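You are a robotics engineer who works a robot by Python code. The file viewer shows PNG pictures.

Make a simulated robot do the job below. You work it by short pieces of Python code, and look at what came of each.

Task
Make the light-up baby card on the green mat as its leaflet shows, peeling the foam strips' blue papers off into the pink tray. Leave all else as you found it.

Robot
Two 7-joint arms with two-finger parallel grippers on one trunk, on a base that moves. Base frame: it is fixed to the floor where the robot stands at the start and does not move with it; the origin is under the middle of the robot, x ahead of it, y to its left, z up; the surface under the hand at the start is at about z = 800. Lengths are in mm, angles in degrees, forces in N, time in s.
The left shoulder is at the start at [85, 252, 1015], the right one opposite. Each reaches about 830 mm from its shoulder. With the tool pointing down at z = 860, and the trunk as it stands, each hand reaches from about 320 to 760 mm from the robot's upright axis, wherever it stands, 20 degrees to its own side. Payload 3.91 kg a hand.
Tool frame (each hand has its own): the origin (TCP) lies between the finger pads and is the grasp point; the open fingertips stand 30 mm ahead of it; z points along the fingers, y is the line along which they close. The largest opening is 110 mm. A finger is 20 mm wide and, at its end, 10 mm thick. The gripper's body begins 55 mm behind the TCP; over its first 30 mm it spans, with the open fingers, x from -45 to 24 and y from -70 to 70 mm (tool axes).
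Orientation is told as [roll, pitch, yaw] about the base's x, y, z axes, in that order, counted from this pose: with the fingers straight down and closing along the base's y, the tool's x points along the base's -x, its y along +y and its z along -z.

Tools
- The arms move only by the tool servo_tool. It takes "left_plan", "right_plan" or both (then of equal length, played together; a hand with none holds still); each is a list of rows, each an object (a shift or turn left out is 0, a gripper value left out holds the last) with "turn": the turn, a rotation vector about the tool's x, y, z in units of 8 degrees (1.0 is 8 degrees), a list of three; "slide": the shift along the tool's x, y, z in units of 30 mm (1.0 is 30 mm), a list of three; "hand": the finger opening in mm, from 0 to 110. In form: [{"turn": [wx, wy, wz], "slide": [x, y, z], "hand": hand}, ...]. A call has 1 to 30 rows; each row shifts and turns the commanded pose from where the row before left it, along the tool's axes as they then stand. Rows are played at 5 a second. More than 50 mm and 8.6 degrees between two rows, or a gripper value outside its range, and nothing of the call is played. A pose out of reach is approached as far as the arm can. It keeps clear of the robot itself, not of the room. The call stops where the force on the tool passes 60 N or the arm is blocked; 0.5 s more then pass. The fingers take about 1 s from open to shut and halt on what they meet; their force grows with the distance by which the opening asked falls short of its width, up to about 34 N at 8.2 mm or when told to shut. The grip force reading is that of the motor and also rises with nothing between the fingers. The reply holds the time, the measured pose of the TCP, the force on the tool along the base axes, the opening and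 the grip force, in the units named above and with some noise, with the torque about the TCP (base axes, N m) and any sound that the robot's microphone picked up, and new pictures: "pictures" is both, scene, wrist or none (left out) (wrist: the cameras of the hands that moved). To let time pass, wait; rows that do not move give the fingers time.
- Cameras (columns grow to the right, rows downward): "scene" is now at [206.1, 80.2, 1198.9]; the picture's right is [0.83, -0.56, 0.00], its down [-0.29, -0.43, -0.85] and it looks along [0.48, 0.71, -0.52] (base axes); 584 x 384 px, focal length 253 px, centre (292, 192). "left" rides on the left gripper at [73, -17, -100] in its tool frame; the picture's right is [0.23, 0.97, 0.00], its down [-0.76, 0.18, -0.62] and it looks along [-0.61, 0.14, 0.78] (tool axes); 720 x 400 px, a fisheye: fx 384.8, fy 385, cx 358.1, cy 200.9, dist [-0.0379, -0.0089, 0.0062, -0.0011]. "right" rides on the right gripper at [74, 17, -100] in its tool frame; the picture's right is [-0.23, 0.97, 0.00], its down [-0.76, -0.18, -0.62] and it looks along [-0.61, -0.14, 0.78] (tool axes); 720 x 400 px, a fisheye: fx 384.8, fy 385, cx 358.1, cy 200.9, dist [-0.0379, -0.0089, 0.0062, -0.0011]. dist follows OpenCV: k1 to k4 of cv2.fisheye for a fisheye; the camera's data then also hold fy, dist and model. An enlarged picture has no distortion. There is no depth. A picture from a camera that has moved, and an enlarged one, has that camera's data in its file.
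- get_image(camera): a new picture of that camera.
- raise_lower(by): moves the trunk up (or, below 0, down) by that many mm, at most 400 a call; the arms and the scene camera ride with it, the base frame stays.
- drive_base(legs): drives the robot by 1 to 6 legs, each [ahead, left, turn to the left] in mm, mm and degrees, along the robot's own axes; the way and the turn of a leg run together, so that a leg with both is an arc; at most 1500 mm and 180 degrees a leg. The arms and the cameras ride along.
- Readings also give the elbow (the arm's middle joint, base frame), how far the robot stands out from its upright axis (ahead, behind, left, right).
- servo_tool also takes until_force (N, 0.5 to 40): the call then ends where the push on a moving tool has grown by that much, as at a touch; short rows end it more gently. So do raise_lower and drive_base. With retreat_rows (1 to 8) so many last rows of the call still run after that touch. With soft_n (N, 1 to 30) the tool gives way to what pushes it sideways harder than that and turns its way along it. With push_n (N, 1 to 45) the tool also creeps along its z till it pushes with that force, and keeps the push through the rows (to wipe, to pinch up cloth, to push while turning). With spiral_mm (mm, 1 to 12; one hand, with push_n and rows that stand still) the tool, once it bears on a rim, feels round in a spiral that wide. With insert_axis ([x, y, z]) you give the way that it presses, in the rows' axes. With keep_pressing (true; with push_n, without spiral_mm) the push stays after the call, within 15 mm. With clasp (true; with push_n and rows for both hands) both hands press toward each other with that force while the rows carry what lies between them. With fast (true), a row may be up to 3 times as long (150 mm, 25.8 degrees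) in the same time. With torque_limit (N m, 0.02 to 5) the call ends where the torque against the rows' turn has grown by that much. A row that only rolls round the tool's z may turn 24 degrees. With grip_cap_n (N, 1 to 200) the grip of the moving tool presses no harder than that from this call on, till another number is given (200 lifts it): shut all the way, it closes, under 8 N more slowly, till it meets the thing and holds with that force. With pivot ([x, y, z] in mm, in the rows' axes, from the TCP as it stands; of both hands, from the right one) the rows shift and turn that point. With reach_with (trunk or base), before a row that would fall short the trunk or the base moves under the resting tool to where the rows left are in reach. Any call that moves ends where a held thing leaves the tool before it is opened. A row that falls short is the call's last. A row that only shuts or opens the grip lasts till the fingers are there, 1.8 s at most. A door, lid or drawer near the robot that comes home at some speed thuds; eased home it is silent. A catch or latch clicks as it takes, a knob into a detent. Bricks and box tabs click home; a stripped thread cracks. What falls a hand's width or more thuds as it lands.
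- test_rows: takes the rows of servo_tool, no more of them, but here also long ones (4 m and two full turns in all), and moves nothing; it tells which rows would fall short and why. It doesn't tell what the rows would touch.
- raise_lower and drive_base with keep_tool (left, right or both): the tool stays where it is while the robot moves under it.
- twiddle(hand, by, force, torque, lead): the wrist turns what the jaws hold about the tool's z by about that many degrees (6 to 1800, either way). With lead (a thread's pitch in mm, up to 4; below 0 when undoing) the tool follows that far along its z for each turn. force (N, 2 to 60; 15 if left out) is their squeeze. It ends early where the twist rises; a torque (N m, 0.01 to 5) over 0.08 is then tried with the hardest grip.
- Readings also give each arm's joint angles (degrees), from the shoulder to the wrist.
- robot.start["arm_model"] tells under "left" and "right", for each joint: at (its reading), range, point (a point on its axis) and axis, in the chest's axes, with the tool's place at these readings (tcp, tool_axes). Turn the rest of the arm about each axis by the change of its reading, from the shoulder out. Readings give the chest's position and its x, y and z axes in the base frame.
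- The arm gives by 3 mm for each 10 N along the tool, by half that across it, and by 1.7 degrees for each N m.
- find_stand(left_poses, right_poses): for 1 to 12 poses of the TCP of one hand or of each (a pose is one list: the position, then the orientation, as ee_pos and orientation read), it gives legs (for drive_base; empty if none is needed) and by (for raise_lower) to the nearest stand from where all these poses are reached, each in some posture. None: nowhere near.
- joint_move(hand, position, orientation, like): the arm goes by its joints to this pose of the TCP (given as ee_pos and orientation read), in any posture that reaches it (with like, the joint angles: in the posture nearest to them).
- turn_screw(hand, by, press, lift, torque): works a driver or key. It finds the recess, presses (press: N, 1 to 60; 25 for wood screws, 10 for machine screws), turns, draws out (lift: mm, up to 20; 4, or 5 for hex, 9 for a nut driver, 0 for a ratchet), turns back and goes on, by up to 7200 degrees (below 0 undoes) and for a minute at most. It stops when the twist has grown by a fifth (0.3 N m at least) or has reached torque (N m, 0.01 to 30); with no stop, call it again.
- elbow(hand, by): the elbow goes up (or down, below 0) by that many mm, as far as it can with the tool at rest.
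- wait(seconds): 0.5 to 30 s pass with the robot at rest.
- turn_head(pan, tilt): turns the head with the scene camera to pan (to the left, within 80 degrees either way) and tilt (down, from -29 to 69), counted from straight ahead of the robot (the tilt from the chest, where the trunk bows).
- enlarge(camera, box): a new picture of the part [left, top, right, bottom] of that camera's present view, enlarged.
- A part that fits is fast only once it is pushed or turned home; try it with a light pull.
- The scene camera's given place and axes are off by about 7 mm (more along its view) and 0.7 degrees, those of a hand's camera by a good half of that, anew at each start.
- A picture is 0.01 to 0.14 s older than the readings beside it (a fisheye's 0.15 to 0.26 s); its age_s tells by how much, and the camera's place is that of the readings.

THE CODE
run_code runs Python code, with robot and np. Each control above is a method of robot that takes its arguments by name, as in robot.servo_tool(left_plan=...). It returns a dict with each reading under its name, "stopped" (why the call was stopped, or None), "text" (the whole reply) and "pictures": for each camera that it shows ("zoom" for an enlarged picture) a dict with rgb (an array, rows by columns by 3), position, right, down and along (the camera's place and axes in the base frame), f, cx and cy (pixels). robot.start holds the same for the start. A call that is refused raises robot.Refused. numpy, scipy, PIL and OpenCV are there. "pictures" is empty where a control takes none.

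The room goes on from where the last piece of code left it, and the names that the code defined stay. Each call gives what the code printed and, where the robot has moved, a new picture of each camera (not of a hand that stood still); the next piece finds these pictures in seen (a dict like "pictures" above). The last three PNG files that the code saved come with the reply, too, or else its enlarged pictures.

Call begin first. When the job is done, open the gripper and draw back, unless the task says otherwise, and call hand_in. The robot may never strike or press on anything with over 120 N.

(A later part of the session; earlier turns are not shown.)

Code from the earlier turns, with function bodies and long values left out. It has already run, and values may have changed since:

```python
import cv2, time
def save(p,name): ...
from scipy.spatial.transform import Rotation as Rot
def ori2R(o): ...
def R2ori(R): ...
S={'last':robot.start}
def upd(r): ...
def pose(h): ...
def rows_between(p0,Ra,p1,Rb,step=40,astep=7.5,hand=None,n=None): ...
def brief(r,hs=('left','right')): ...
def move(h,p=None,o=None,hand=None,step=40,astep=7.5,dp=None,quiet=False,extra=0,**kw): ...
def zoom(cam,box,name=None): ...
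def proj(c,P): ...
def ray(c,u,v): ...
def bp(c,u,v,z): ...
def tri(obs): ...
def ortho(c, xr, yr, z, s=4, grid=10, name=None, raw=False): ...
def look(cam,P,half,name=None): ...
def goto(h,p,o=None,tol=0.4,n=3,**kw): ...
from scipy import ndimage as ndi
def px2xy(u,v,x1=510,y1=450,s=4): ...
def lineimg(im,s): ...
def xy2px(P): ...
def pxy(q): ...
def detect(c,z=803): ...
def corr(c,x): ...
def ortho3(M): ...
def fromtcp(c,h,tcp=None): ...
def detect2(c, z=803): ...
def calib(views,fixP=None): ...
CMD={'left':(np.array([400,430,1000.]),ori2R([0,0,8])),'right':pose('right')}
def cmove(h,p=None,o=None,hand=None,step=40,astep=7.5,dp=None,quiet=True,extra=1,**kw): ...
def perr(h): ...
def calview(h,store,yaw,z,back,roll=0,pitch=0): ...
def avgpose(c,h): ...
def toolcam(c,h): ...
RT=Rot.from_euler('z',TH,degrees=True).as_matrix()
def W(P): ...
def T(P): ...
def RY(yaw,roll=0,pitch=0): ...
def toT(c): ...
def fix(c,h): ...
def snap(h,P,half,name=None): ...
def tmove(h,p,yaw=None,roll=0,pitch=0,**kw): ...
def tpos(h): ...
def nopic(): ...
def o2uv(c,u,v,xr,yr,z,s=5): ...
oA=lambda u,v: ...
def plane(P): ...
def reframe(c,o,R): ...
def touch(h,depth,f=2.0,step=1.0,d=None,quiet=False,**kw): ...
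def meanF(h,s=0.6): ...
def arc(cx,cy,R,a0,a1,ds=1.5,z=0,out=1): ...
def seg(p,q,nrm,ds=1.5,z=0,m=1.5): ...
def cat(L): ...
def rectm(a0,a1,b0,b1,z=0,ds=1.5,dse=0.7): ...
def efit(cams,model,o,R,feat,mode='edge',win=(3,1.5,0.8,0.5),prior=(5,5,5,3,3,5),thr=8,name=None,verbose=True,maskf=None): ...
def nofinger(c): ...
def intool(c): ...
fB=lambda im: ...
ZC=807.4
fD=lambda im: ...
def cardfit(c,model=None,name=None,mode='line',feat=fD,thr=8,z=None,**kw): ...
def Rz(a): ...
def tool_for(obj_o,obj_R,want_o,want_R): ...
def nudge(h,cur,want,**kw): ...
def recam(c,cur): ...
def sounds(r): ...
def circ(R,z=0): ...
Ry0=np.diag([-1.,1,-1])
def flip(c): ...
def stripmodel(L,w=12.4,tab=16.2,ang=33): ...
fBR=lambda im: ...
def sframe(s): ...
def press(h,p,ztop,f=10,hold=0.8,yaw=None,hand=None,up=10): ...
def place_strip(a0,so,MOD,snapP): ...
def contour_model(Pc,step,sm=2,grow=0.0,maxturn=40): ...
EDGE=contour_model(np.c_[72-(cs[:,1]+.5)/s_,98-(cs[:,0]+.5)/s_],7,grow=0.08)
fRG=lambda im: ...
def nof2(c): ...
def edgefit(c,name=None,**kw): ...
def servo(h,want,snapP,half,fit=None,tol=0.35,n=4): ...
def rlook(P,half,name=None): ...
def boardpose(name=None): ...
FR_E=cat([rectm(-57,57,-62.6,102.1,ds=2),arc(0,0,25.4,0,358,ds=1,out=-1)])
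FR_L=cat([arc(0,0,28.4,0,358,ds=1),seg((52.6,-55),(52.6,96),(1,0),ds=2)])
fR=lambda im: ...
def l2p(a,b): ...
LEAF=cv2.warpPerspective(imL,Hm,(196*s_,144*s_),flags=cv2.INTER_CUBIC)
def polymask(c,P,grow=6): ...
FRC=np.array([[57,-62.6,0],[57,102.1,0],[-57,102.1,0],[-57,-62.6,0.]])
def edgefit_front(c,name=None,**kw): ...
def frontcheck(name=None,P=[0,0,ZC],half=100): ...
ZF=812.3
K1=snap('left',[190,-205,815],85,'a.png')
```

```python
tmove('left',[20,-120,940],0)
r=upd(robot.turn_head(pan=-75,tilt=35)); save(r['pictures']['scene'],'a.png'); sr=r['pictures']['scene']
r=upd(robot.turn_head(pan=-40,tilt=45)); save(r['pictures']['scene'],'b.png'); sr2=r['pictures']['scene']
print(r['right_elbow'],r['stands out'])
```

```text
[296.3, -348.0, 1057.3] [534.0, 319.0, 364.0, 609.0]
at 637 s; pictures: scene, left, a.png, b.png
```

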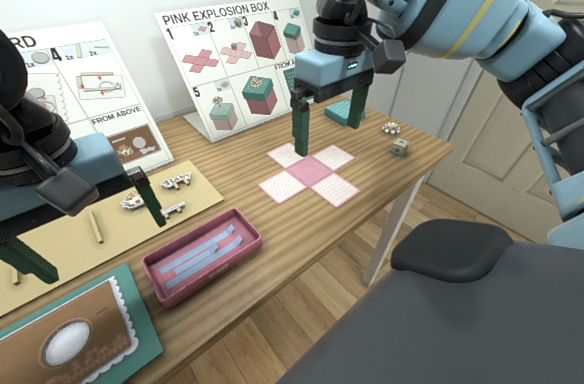

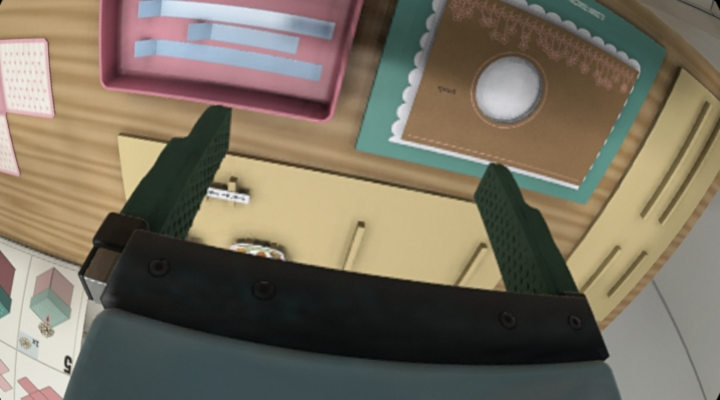

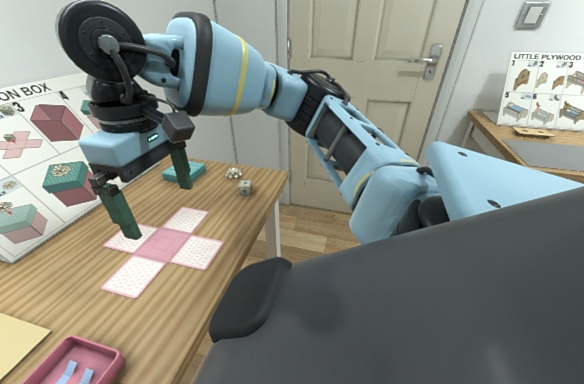

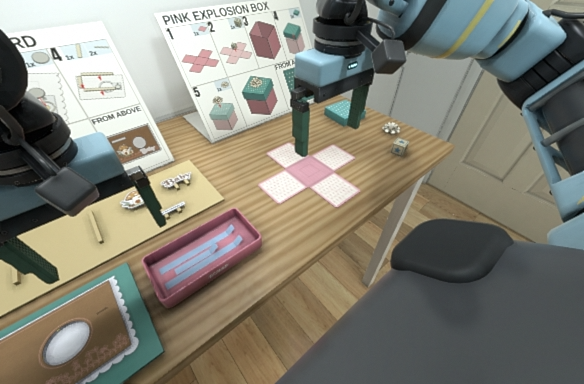

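```python
print('other table corner',bp(sr,468,112,800),bp(sr,520,160,800),'door floor',bp(sr,320,207,0),'own table corner',bp(sr2,453,146,804),'leg',bp(sr2,370,283,0))
oth=bp(sr,468,112,800)
if oth[1]<-850:
    r=upd(robot.turn_head(pan=30,tilt=42))
    r=upd(robot.drive_base(legs=[[10,-230,0]])); brief(r); print(r['robot x, y, heading'])
    CMD['left']=pose('left'); CMD['right']=pose('right')
```

```text
other table corner [ -147.66183149 -1395.43999974   800.        ] [-239.27886822 -892.08199602  800.        ] door floor [  552.2971048  -1379.25535947     0.        ] own table corner [ 433.3177517  -508.48097888  804.        ] leg [ 464.5640505  -490.80786406    0.        ]
t=642.0 stop=None
 left p=[495.6, -2.3, 938.0] o=[0.3, -0.1, 8.7] F=[0.1, 0.0, -0.2] T=[0.04, 0.02, -0.03] gap=109.9 gf=0.1
 right p=[496.3, -334.3, 979.5] o=[0.0, 0.0, 9.1] F=[-0.1, 0.2, 0.2] T=[-0.01, 0.0, -0.02] gap=110.3 gf=0.1
[12.4, -83.0, 8.0]
at 642 s; pictures: scene, right, left
```

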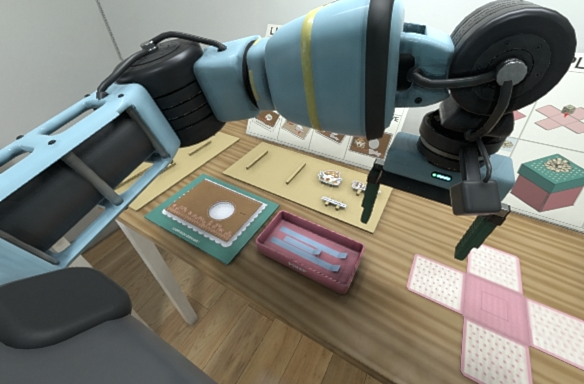

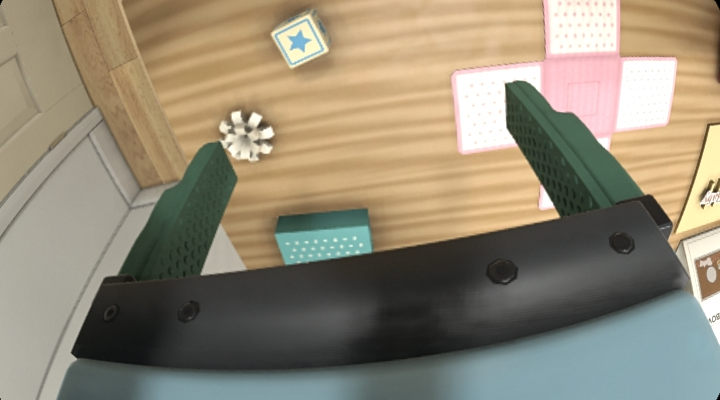

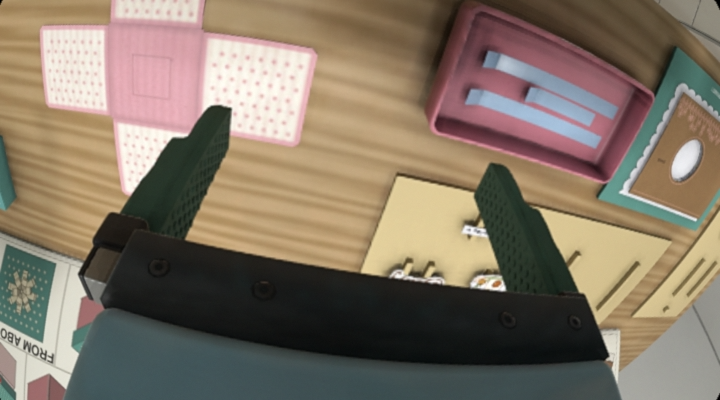

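```python
ST={}
tmove('left',[125,-209,885],0,extra=3); ST['t1']=snap('left',[134,-209,815],36)
tmove('left',[134,-215,885],90,extra=3); ST['t2']=snap('left',[134,-209,815],36); print(S['last']['left_joint angles'])
tmove('left',[195,-180,885],70,extra=3); ST['m2']=snap('left',[209,-168,815],40)
tmove('left',[195,-260,885],70,extra=3); ST['b2']=snap('left',[209,-252,815],42); print(S['last']['left_joint angles'])
tmove('left',[195,-252,885],0,extra=3); ST['b1']=snap('left',[209,-252,815],42)
tmove('left',[195,-168,885],0,extra=3); ST['m1']=snap('left',[209,-168,815],40)
save(np.hstack([ortho(ST[k],(114,154),(-249,-169),815.5,s=8) for k in ('t1','t2')]),'a.png')
save(np.hstack([ortho(ST[k],(174,244),(-208,-128),815.5,s=8) for k in ('m1','m2')]),'b.png')
save(np.hstack([ortho(ST[k],(179,239),(-292,-212),815.5,s=8) for k in ('b1','b2')]),'c.png')
```

```text
[129.4, 27.5, -85.2, 81.8, -87.1, 97.2, -35.0]
[129.3, 12.5, -86.3, 56.6, -88.9, 96.3, -65.3]
at 653 s; pictures: scene, left, a.png, b.png, c.png
```

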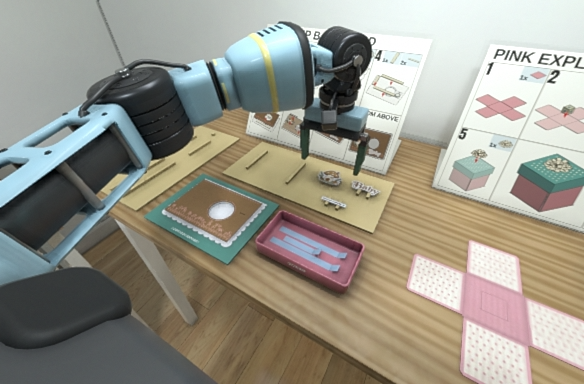

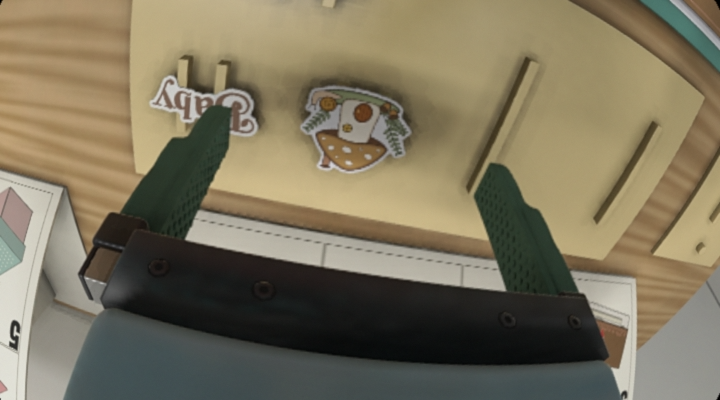

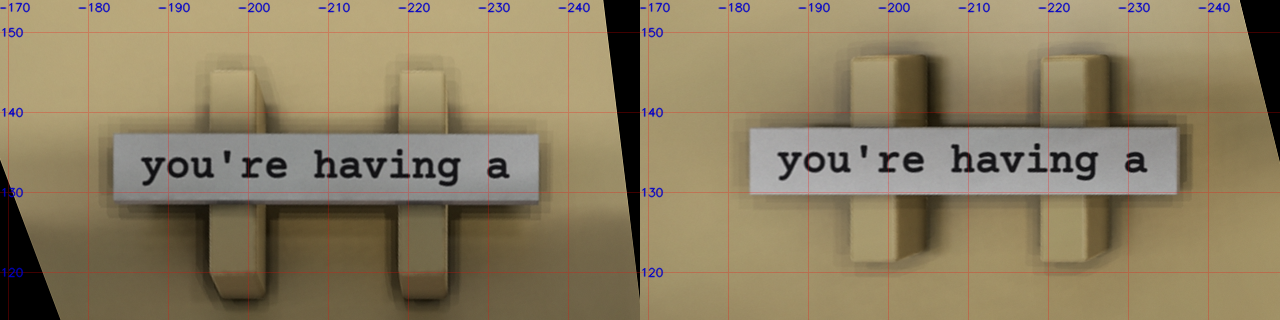

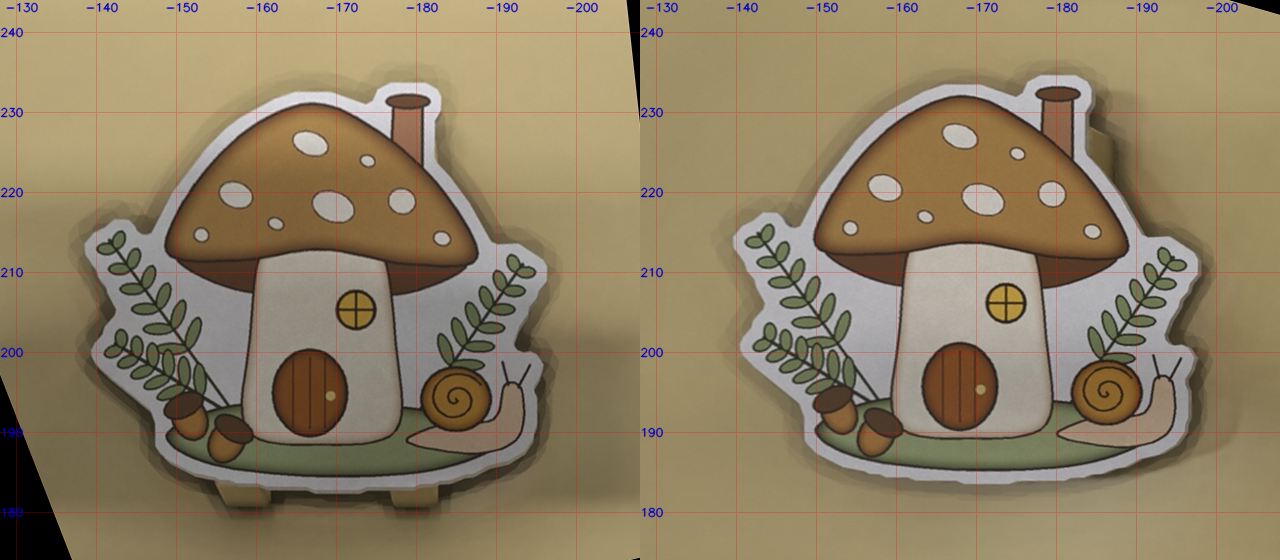

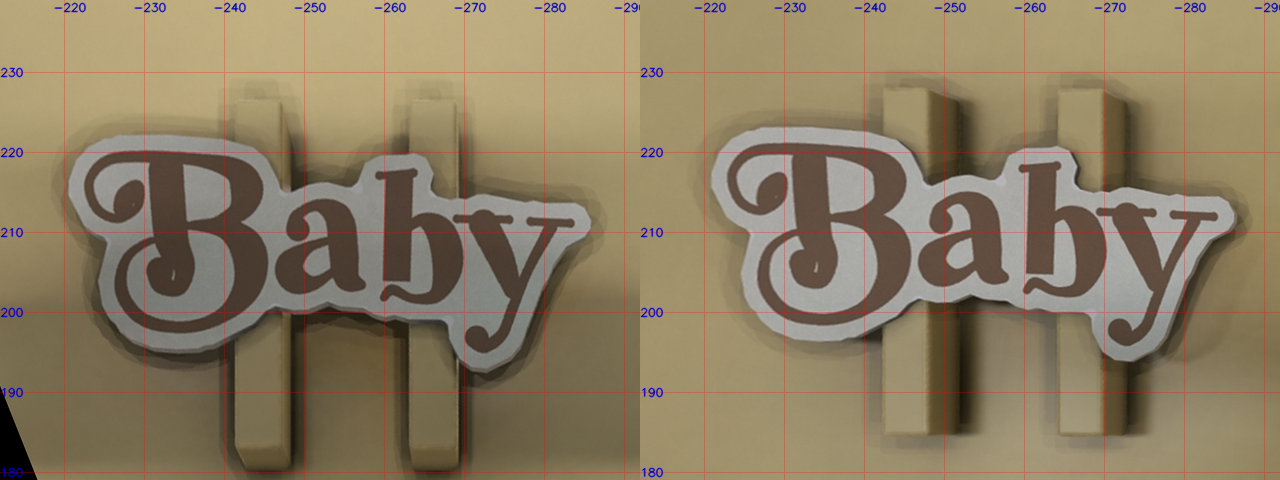

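```python
fW=lambda im: 255*im[...,2]/(im[...,0]+8)
ZS=815.8
def trace(c,o,ha,hb,s=10):
    im=ortho(c,(o[0]-ha,o[0]+ha),(o[1]-hb,o[1]+hb),ZS,s=s,raw=True).astype(np.float32)
    m=(cv2.GaussianBlur(fW(im),(0,0),1.2)>205)&(im[...,2]>70)
    m=ndi.binary_fill_holes(ndi.binary_closing(m,iterations=2)); m=ndi.binary_opening(m,iterations=3)
    cs,_=cv2.findContours(m.astype(np.uint8),cv2.RETR_EXTERNAL,cv2.CHAIN_APPROX_NONE); cs=max(cs,key=cv2.contourArea)[:,0].astype(float)
    return contour_model(np.c_[ha-(cs[:,1]+.5)/s,hb-(cs[:,0]+.5)/s],7,grow=0.05,maxturn=50)
OS={'t':np.array([133.6,-209.5,ZS]),'m':np.array([207.,-168.5,ZS]),'b':np.array([209.,-254,ZS])}
MS={'m':trace(ST['m2'],OS['m'],32,36),'b':trace(ST['b2'],OS['b'],22,38),'t':rectm(-4.15,4.15,-26.65,26.65,ds=.8,dse=.35)}
LC={'rgb':LEAF,'position':np.array([0,0,1e4]),'right':np.array([0,-1.,0]),'down':np.array([-1.,0,0]),'along':np.array([0,0,-1.]),'f':6e4,'cx':98*6.+.5,'cy':72*6.+.5}
TG={}; im=LEAF.copy()
for k,o in (('t',[36.2,45.2,0]),('m',[-11.5,46,0]),('b',[-40.5,-36.5,0])):
    TG[k]=efit(LC,MS[k],o,np.eye(3),fD,mode='line',prior=(5,5,.001,.001,.001,5),win=(3,2,1,.6),thr=5)
    print(k,np.round(TG[k][0],2),np.degrees(np.arctan2(TG[k][1][1,0],TG[k][1][0,0])))
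    for u in proj(LC,TG[k][0]+MS[k][0]@TG[k][1].T): cv2.circle(im,(int(u[0]),int(u[1])),1,(255,0,0),-1)
save(im,'a.png')
for k in 'tmb':
    for v in '12': print(k,v,np.round(efit(ST[k+v],MS[k],OS[k],np.eye(3),fW,prior=(3,3,2,.05,.05,2),maskf=nofinger,thr=10,win=(2,1,.5))[0],2))
```

```text
efit n [151] of 178 med 0.045 x [-0.32 -0.24  0.   -0.   -0.    0.04]
t [35.88 44.96  0.  ] 0.044137834343199504
efit n [244] of 244 med 0.129 x [-0.3   0.71  0.    0.    0.    0.05]
m [-11.8   46.71   0.  ] 0.053088446762749306
efit n [223] of 230 med 0.129 x [ 0.28  0.1   0.   -0.    0.    0.48]
b [-40.22 -36.4    0.  ] 0.4753602061426602
efit n [131] of 178 med 0.015 x [-0.38 -0.19 -0.36 -0.   -0.   -0.12]
t 1 [ 133.22 -209.69  815.44]
efit n [175] of 178 med 0.029 x [ 0.4  -0.81  1.34 -0.    0.    0.03]
t 2 [ 134.   -210.31  817.14]
efit n [227] of 244 med 0.052 x [-0.61  1.58 -1.01 -0.   -1.15 -0.13]
m 1 [ 206.39 -166.92  814.79]
efit n [244] of 244 med 0.033 x [-0.04 -0.07  0.01  0.58 -0.    0.06]
m 2 [ 206.96 -168.57  815.81]
efit n [208] of 230 med 0.042 x [-1.05  0.62 -0.26 -0.01 -2.54  0.39]
b 1 [ 207.95 -253.38  815.54]
efit n [221] of 230 med 0.031 x [-0.12 -0.27  0.6  -0.   -0.   -0.01]
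b 2 [ 208.88 -254.27  816.4 ]
at 653 s; pictures: a.png
```

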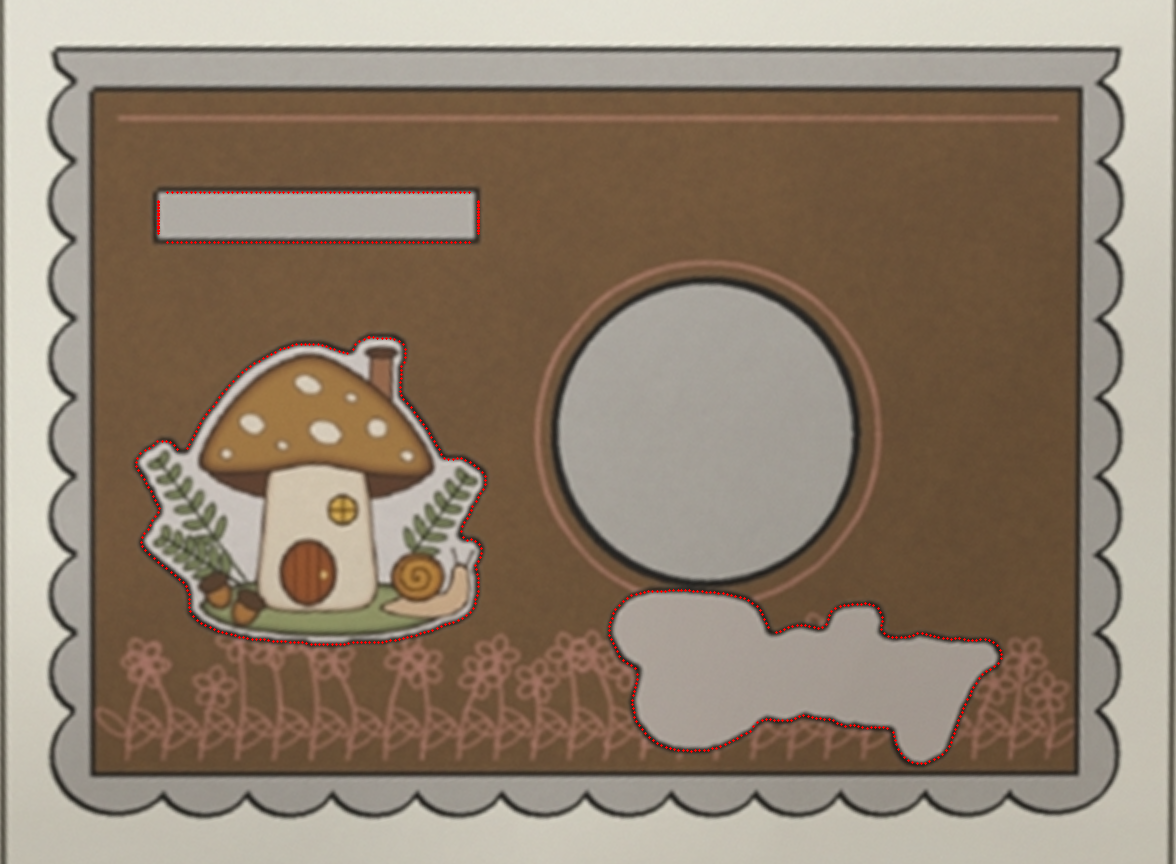

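```python
def sfit(c,k,o,R,prior=(3,3,1.2,.01,.01,2),name=None,win=(2,1,.5),verbose=True): return efit(c,MS[k],o,R,fW,prior=prior,maskf=nofinger,thr=10,win=win,name=name,verbose=verbose)
def pick_sticker(k,off,width,dyaw=0,depth=2.4):
    o=OS[k]; Rt=Rz(dyaw)@Ry0
    tmove('left',o+[off[0],off[1],62],dyaw,hand=width+14,extra=3,grip_cap_n=200)
    tmove('left',o+[off[0],off[1],38],dyaw,step=8,extra=3)
    c=snap('left',o,45); o1,R1=sfit(c,k,o,np.eye(3)); print('hover',np.round((c['tp']-o1)@R1,2))
    R1=Rz(np.degrees(np.arctan2(R1[1,0],R1[0,0])))
    nudge('left',(c['tp'],c['tR']),(o1+R1@np.array([off[0],off[1],33.0]),R1@Rt),step=3,extra=1)
    r=touch('left',3+depth,2,0.6)
    c=snap('left',o,45); o2,R2=sfit(c,k,o1,R1); t=(c['tp']-o2)@R2; print('down',np.round(t,2))
    if abs(t[2]-(30-depth))>0.7: cmove('left',dp=[0,0,np.clip(30-depth-t[2],-1.5,1.5)],extra=2)
    r=cmove('left',hand=width-15,grip_cap_n=5,extra=8,quiet=False)
    r=cmove('left',dp=[0,0,4],step=1.5,extra=3,quiet=False)
    c=snap('left',o+[0,0,4],42)
    so,sR=sfit(intool(c),k,Rt.T@np.array([-off[0],-off[1],-(30-depth)]),Rt.T,prior=(3,3,2,3,3,3),name='a.png',win=(3,2,1,.5)); print('in hand',np.round(so,2))
    return so,sR
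so,sR=pick_sticker('t',(0,0),53.3)
```

```text
efit n [108] of 178 med 0.01 x [-0.86  0.85  0.43  0.   -0.   -0.22]
hover [ 0.44 -0.82 37.87]
touch left [ 133.8 -209.1  844.2] F [-0.4, -0.4, -0.1] T [0.01, 0.01, 0.0] gap 67.2 stop None []
efit n [102] of 178 med 0.012 x [ 0.41 -0.22 -1.83 -0.    0.    0.07]
down [ 0.48  0.38 29.3 ]
t=662.5 stop=None
 left p=[578.4, 155.9, 844.3] o=[0.1, 0.0, 8.4] F=[-0.8, 0.7, 0.2] T=[-0.05, 0.02, 0.02] gap=53.1 gf=5.9
  | left joints allow a turn about the tool's z of: [40.0, -290.0]
t=663.8 stop=None
 left p=[578.5, 154.9, 845.5] o=[0.1, 0.0, 8.4] F=[-0.5, 0.3, 0.3] T=[-0.02, -0.01, -0.03] gap=53.1 gf=6.5
  | left joints allow a turn about the tool's z of: [40.0, -290.0]
efit n [97] of 178 med 0.012 x [ -0.3    0.01   0.03  -0.16 -10.83   0.27]
in hand [ 0.3   0.01 27.57]
at 664 s; pictures: scene, left, a.png
```

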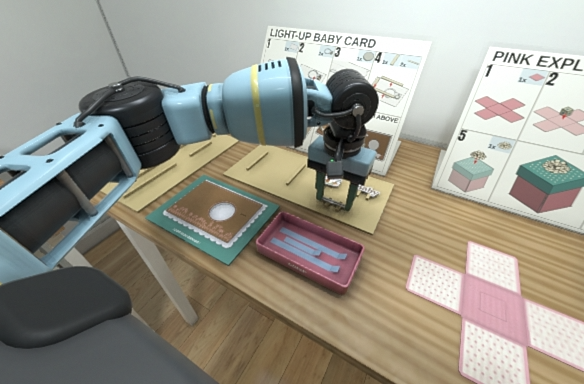

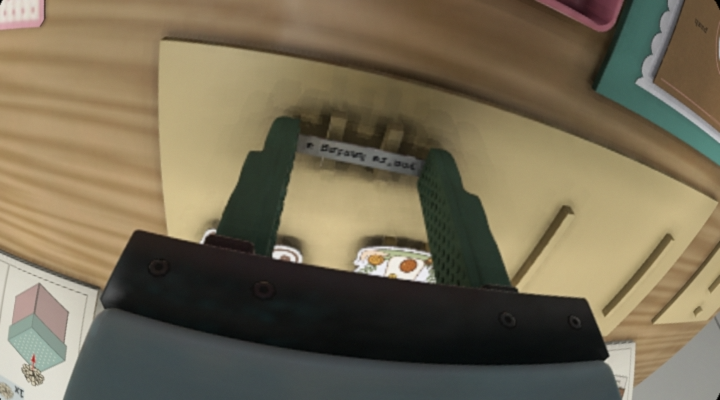

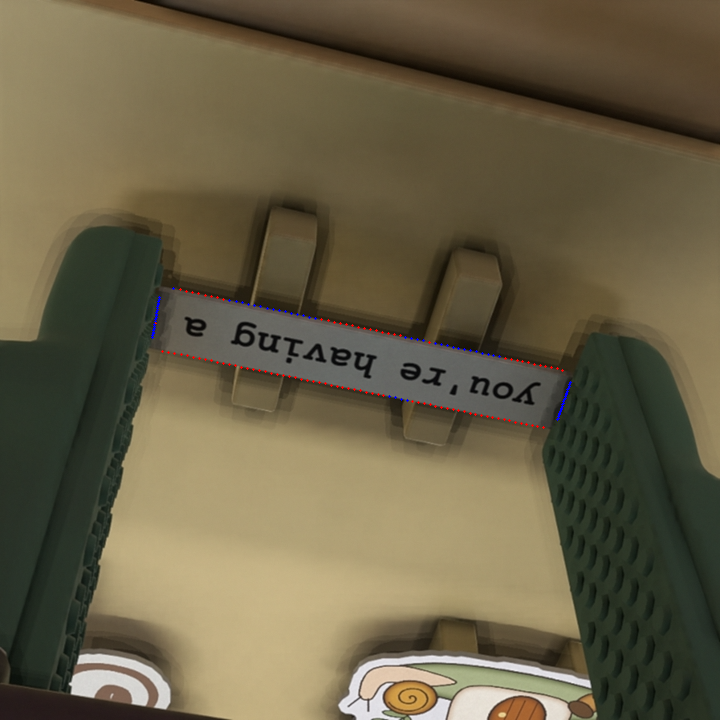

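```python
FOFF=np.array([0.22,0.35,0]); FROT=Rz(0.15)
def edgefit_done(c,name=None,**kw):
    mf=lambda c: nof2(c)&~polymask(c,FRC+[0,-19.4,812.4],grow=10)
    return cardfit(c,model=EDGE,mode='edge',feat=fRG,thr=20,maskf=mf,name=name,**kw)
def place_sticker(k,so,sR,snapP):
    to=FROT@TG[k][0]+FOFF; tR=FROT@TG[k][1]
    pw,Rw=tool_for(so,sR,[to[0],to[1],0],tR); pw[2]=ZF+30
    cmove('left',dp=[0,0,30],step=8)
    cmove('left',W(pw+[0,0,35]),RT@Rw,step=20)
    cmove('left',W(pw+[0,0,8]),step=8,extra=3)
    cur=servo('left',(pw+[0,0,3],Rw),snapP,90,fit=edgefit_done,tol=0.35,n=4)
    r=touch('left',7,2,0.5)
    c=snap('left',snapP,90); cur=edgefit_done(c,name='a.png'); print('sticker',np.round(cur[0]+cur[1]@so,2),'want',np.round(to,2),np.round(np.degrees(Rot.from_matrix(tR.T@cur[1]@sR).as_rotvec()),2))
    snap('left',[to[0],to[1],ZF+1],42,'b.png')
    return to,tR,cur
TG['t']=(np.array([36.1,45.1,0]),np.eye(3))
to,tR,cur=place_sticker('t',np.array([0.,0,28]),Ry0@Rz(0.25),[15,25,ZC])
```

```text
err [ 1.8  -0.44 -4.13] [-0.06  0.08  0.26]
 err [-0.13  1.31 -0.31] [-0.1  -0.02 -0.24]
 err [-0.69 -0.81 -0.34] [-0.05 -0.02 -0.25]
 err [ 0.36 -0.55 -0.39] [0.29 0.21 0.25]
 err [-0.31  0.71  0.72] [-0.08 -0.07  0.25]
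touch left [ 36.8  44.7 842.4] F [0.0, 0.0, 0.9] T [-0.03, 0.0, 0.01] gap 53.1 stop stopped in row 10 (left hand): the force on the tool changed by as much as was asked; the commanded pose now lies on the row's line, as far along as the tool got []
efit n [88] of 474 med 0.033 x [ 0.28 -0.31  0.04 -0.   -0.01  0.1 ]
sticker [ 36.38  45.01 814.46] want [36.2  45.54  0.  ] [ 0.03  0.08 -0.22]
at 676 s; pictures: scene, left, a.png, b.png
```

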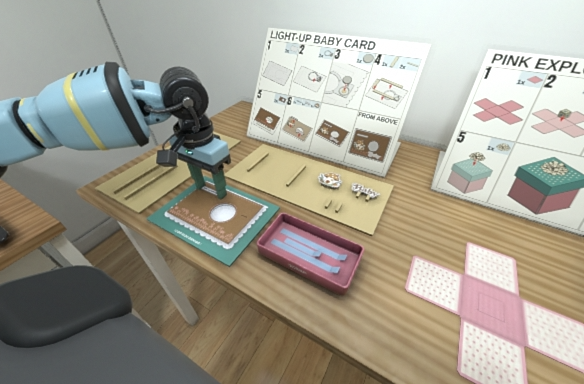

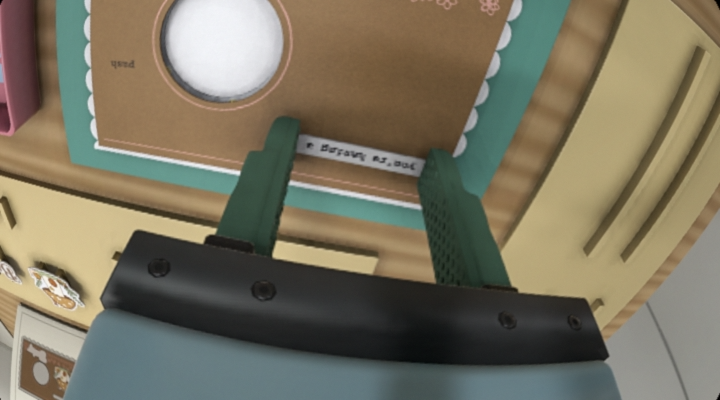

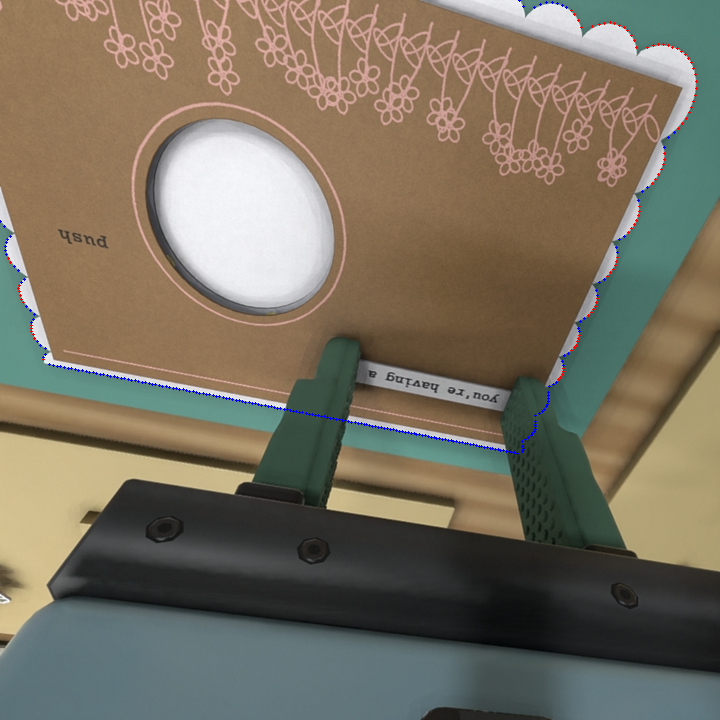

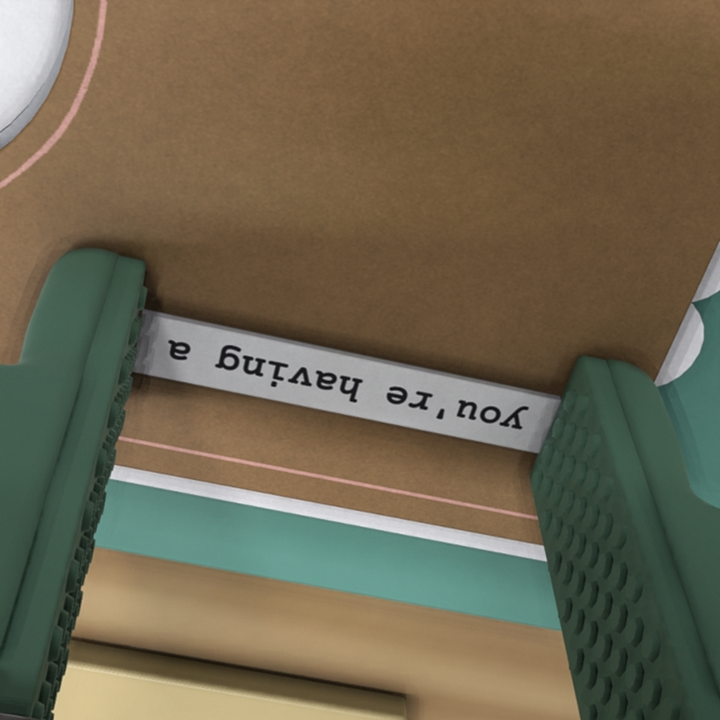

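```python
def release_check(k,to,tR,width,name='a.png'):
    r=cmove('left',hand=width+9,extra=4); print(sounds(r))
    cmove('left',dp=[0,0,20],step=5)
    tmove('left',[-25,5,905],0,hand=110,extra=4,grip_cap_n=200)
    c=frontcheck(); 
    o,R=sfit(c,k,[to[0],to[1],ZF+1.3],tR,prior=(3,3,.05,.01,.01,2)); print(k,np.round(o,2),'want',np.round(to,2))
    im=ortho(c,(-72,72),(-98,98),ZF+1,s=6,raw=True); save(cv2.addWeighted(im,.65,LEAF,.35,0),name)
    return np.hypot(*(o-to)[:2])
e=release_check('t',to,tR,53.3)
if e<1.5:
    press('left',[36.2,57],ZF+1.3,f=9,yaw=90,hand=0,up=14)
    press('left',[36.2,33],ZF+1.3,f=9)
```

```text
[]
efit n [278] of 474 med 0.022 x [ 0.06  0.46  0.41  0.   -0.2  -0.1 ]
efit n [252] of 252 med 0.026 x [0.2  0.03 1.02 0.01 0.47 0.06]
efit n [339] of 436 med 0.031 x [ 0.31  0.2   0.43  0.22 -0.02  0.21]
[  0.2  -19.47 813.02] [  0.31 -19.3  812.43]
efit n [147] of 178 med 0.026 x [-1.38 -1.21  2.69 -0.   -0.   -0.26]
t [ 34.83  44.33 816.29] want [36.2  45.54  0.  ]
at 680 s; pictures: scene, left, a.png
```

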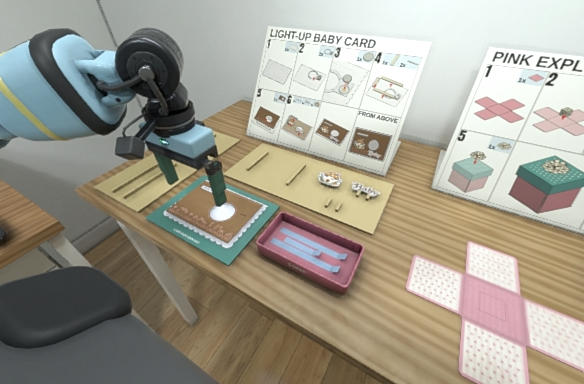

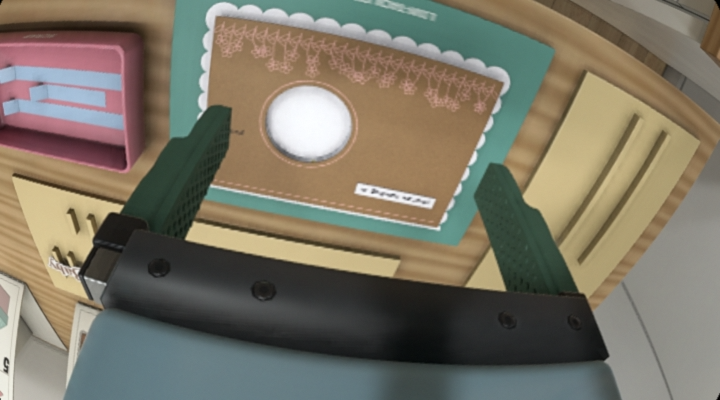

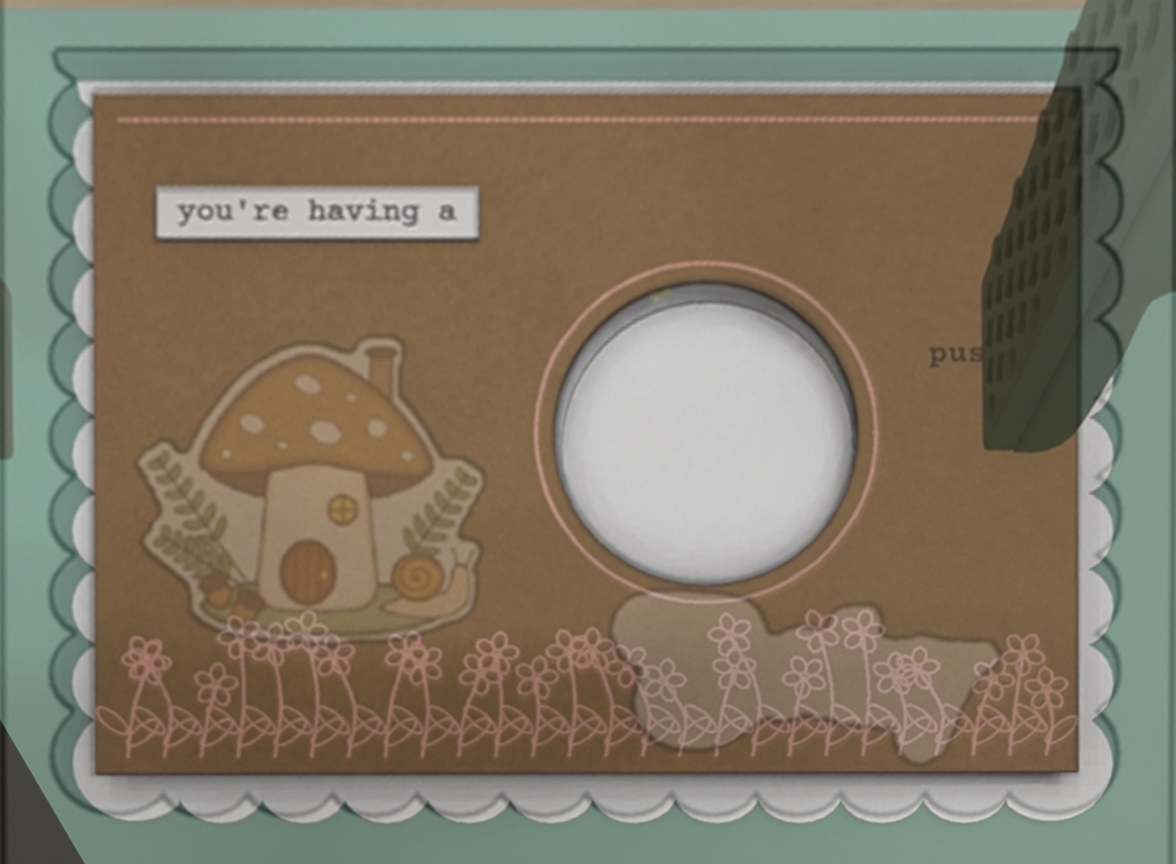

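```python
press('left',[36.2,57],ZF+1.3,f=9,yaw=90,hand=0,up=14)
press('left',[36.2,33],ZF+1.3,f=9)
tmove('left',[60,0,890],60)
Pb=MS['b'][0]; iL,iR=Pb[:,1].argmax(),Pb[:,1].argmin(); print(Pb[iL],Pb[iR])
mid=(Pb[iL]+Pb[iR])/2
so,sR=pick_sticker('b',(mid[0],mid[1]),65.5,dyaw=0)
```

```text
press [36.2, 57] touch [ 35.4  56.5 843.2] -> [ 35.8  56.3 842.5] [-0.67, 1.1, 6.42] []
press [36.2, 33] touch [ 34.7  32.9 843.8] -> [ 35.1  32.7 842.1] [-0.57, 1.27, 8.33] []
[ 7.44999944 32.8         0.        ] [  2.95677995 -32.48796524   0.        ]
efit n [191] of 230 med 0.065 x [-0.85  0.72  0.28 -0.   -0.    0.05]
hover [ 5.59 -1.07 37.65]
touch left [ 212.8 -252.1  843.1] F [1.1, 0.0, -0.8] T [0.03, 0.02, 0.02] gap 79.5 stop None []
efit n [198] of 230 med 0.069 x [-0.79  0.01 -1.1  -0.   -0.    0.04]
down [ 5.68  0.86 28.38]
t=708.5 stop=None
 left p=[663.5, 123.3, 841.9] o=[0.0, -0.1, 8.5] F=[-0.6, -0.2, 0.1] T=[-0.02, 0.03, 0.0] gap=64.6 gf=5.3
  | left joints allow a turn about the tool's z of: [30.0, -310.0]
t=709.8 stop=None
 left p=[664.8, 124.3, 845.8] o=[0.0, -0.1, 8.5] F=[-0.3, 0.0, 0.2] T=[0.03, 0.0, 0.03] gap=64.6 gf=5.6
  | left joints allow a turn about the tool's z of: [30.0, -310.0]
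efit n [165] of 230 med 0.042 x [ 0.03 -0.19  0.81 -0.49 -2.52 -0.19]
in hand [ 5.18 -0.35 26.79]
at 710 s; pictures: scene, left, a.png
```

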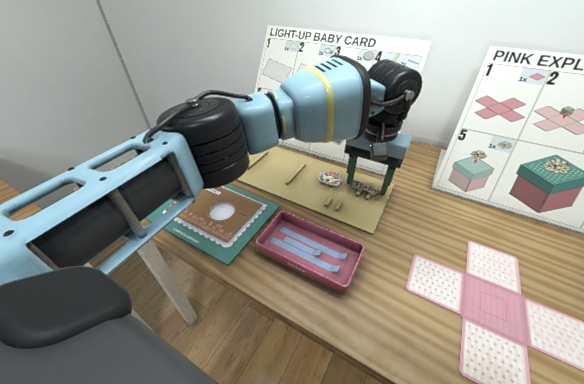

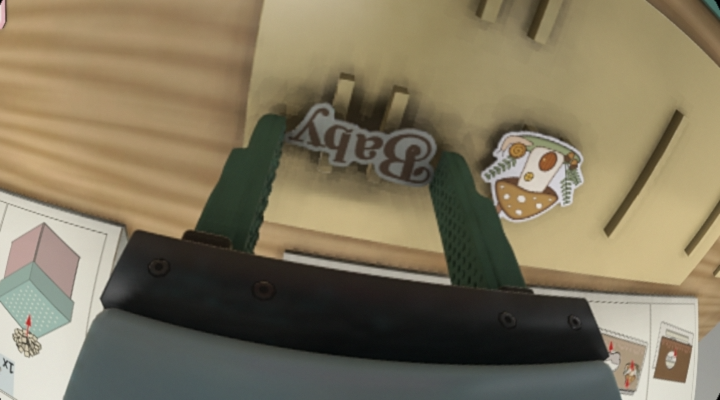

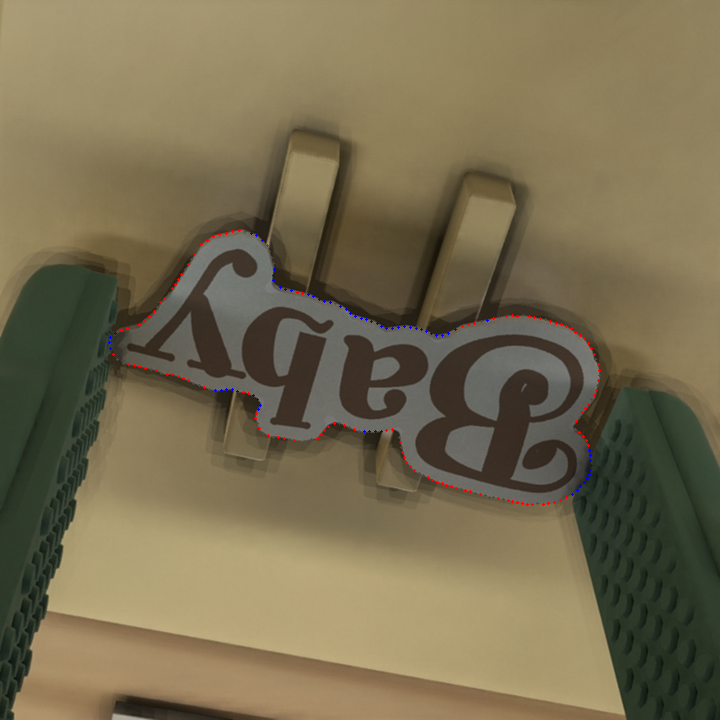

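```python
cmove('left',dp=[0,0,10],step=3,extra=6)
c=snap('left',OS['b']+[0,0,14],42)
so2,sR2=sfit(intool(c),'b',so,sR,prior=(3,3,2,3,3,3)); print(so2)
if np.degrees(Rot.from_matrix(sR.T@sR2).magnitude())<2:
    yawh=np.degrees(Rot.from_matrix(Ry0.T@sR2).as_rotvec())[2]
    to,tR,cur=place_sticker('b',so2+[-0.2,0,0],Ry0@Rz(yawh-0.2),[-20,-10,ZC])
```

```text
efit n [212] of 230 med 0.055 x [ 0.09  0.05 -0.23 -0.04 -0.39 -0.05]
[ 5.077869   -0.30183909 27.01653396]
 err [-0.42 -0.04 -5.52] [-0.05  0.02  0.17]
 err [0.66 0.4  0.46] [-0.05  0.02 -0.33]
 err [-0.31 -0.3   0.31] [ 0.01 -0.04  0.21]
 err [-0.16 -0.19  0.16] [-0.   -0.02  0.2 ]
touch left [-36.6 -36.4 842.2] F [-0.9, 0.2, -0.2] T [0.02, -0.01, 0.01] gap 64.6 stop stopped in row 8 (left hand): the force on the tool changed by as much as was asked; the commanded pose now lies on the row's line, as far along as the tool got []
efit n [166] of 474 med 0.03 x [-0.32 -0.08 -0.41 -0.01 -0.    0.16]
sticker [-40.18 -36.34 815.49] want [-39.91 -36.15   0.  ] [ 0.03 -0.   -0.19]
at 724 s; pictures: scene, left, a.png, b.png
```

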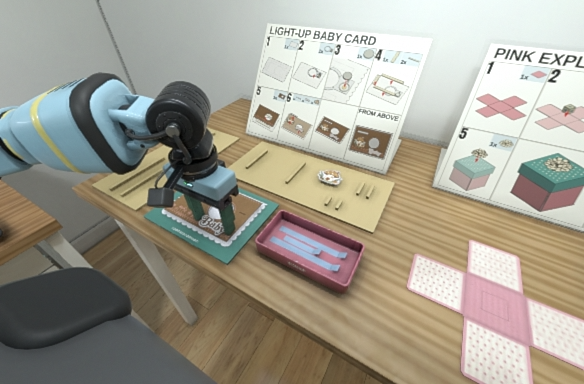

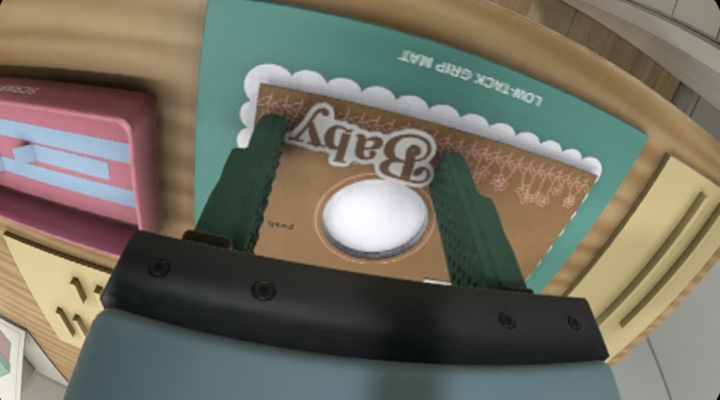

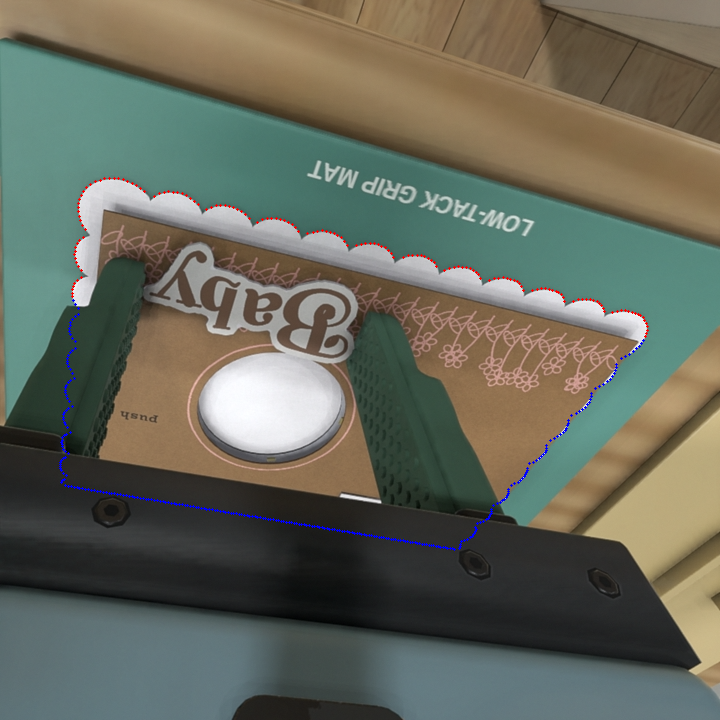

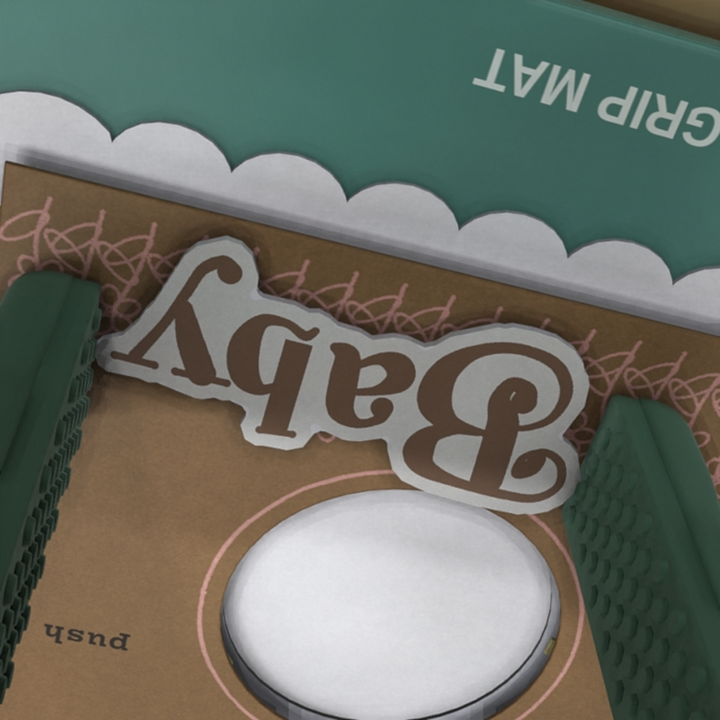

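```python
e=release_check('b',to,tR,65)
```

```text
[]
efit n [242] of 474 med 0.02 x [ 0.46 -0.73 -0.28  0.01 -0.24  0.  ]
efit n [238] of 252 med 0.027 x [ 0.18  0.09  0.96  0.01  0.46 -0.14]
efit n [336] of 436 med 0.033 x [ 0.27  0.25  0.39  0.28 -0.05  0.06]
[  0.18 -19.41 812.96] [  0.27 -19.25 812.39]
efit n [230] of 230 med 0.088 x [-0.36 -0.36  0.82  0.   -0.    0.46]
b [-40.27 -36.52 814.42] want [-39.91 -36.15   0.  ]
at 728 s; pictures: scene, left, a.png
```

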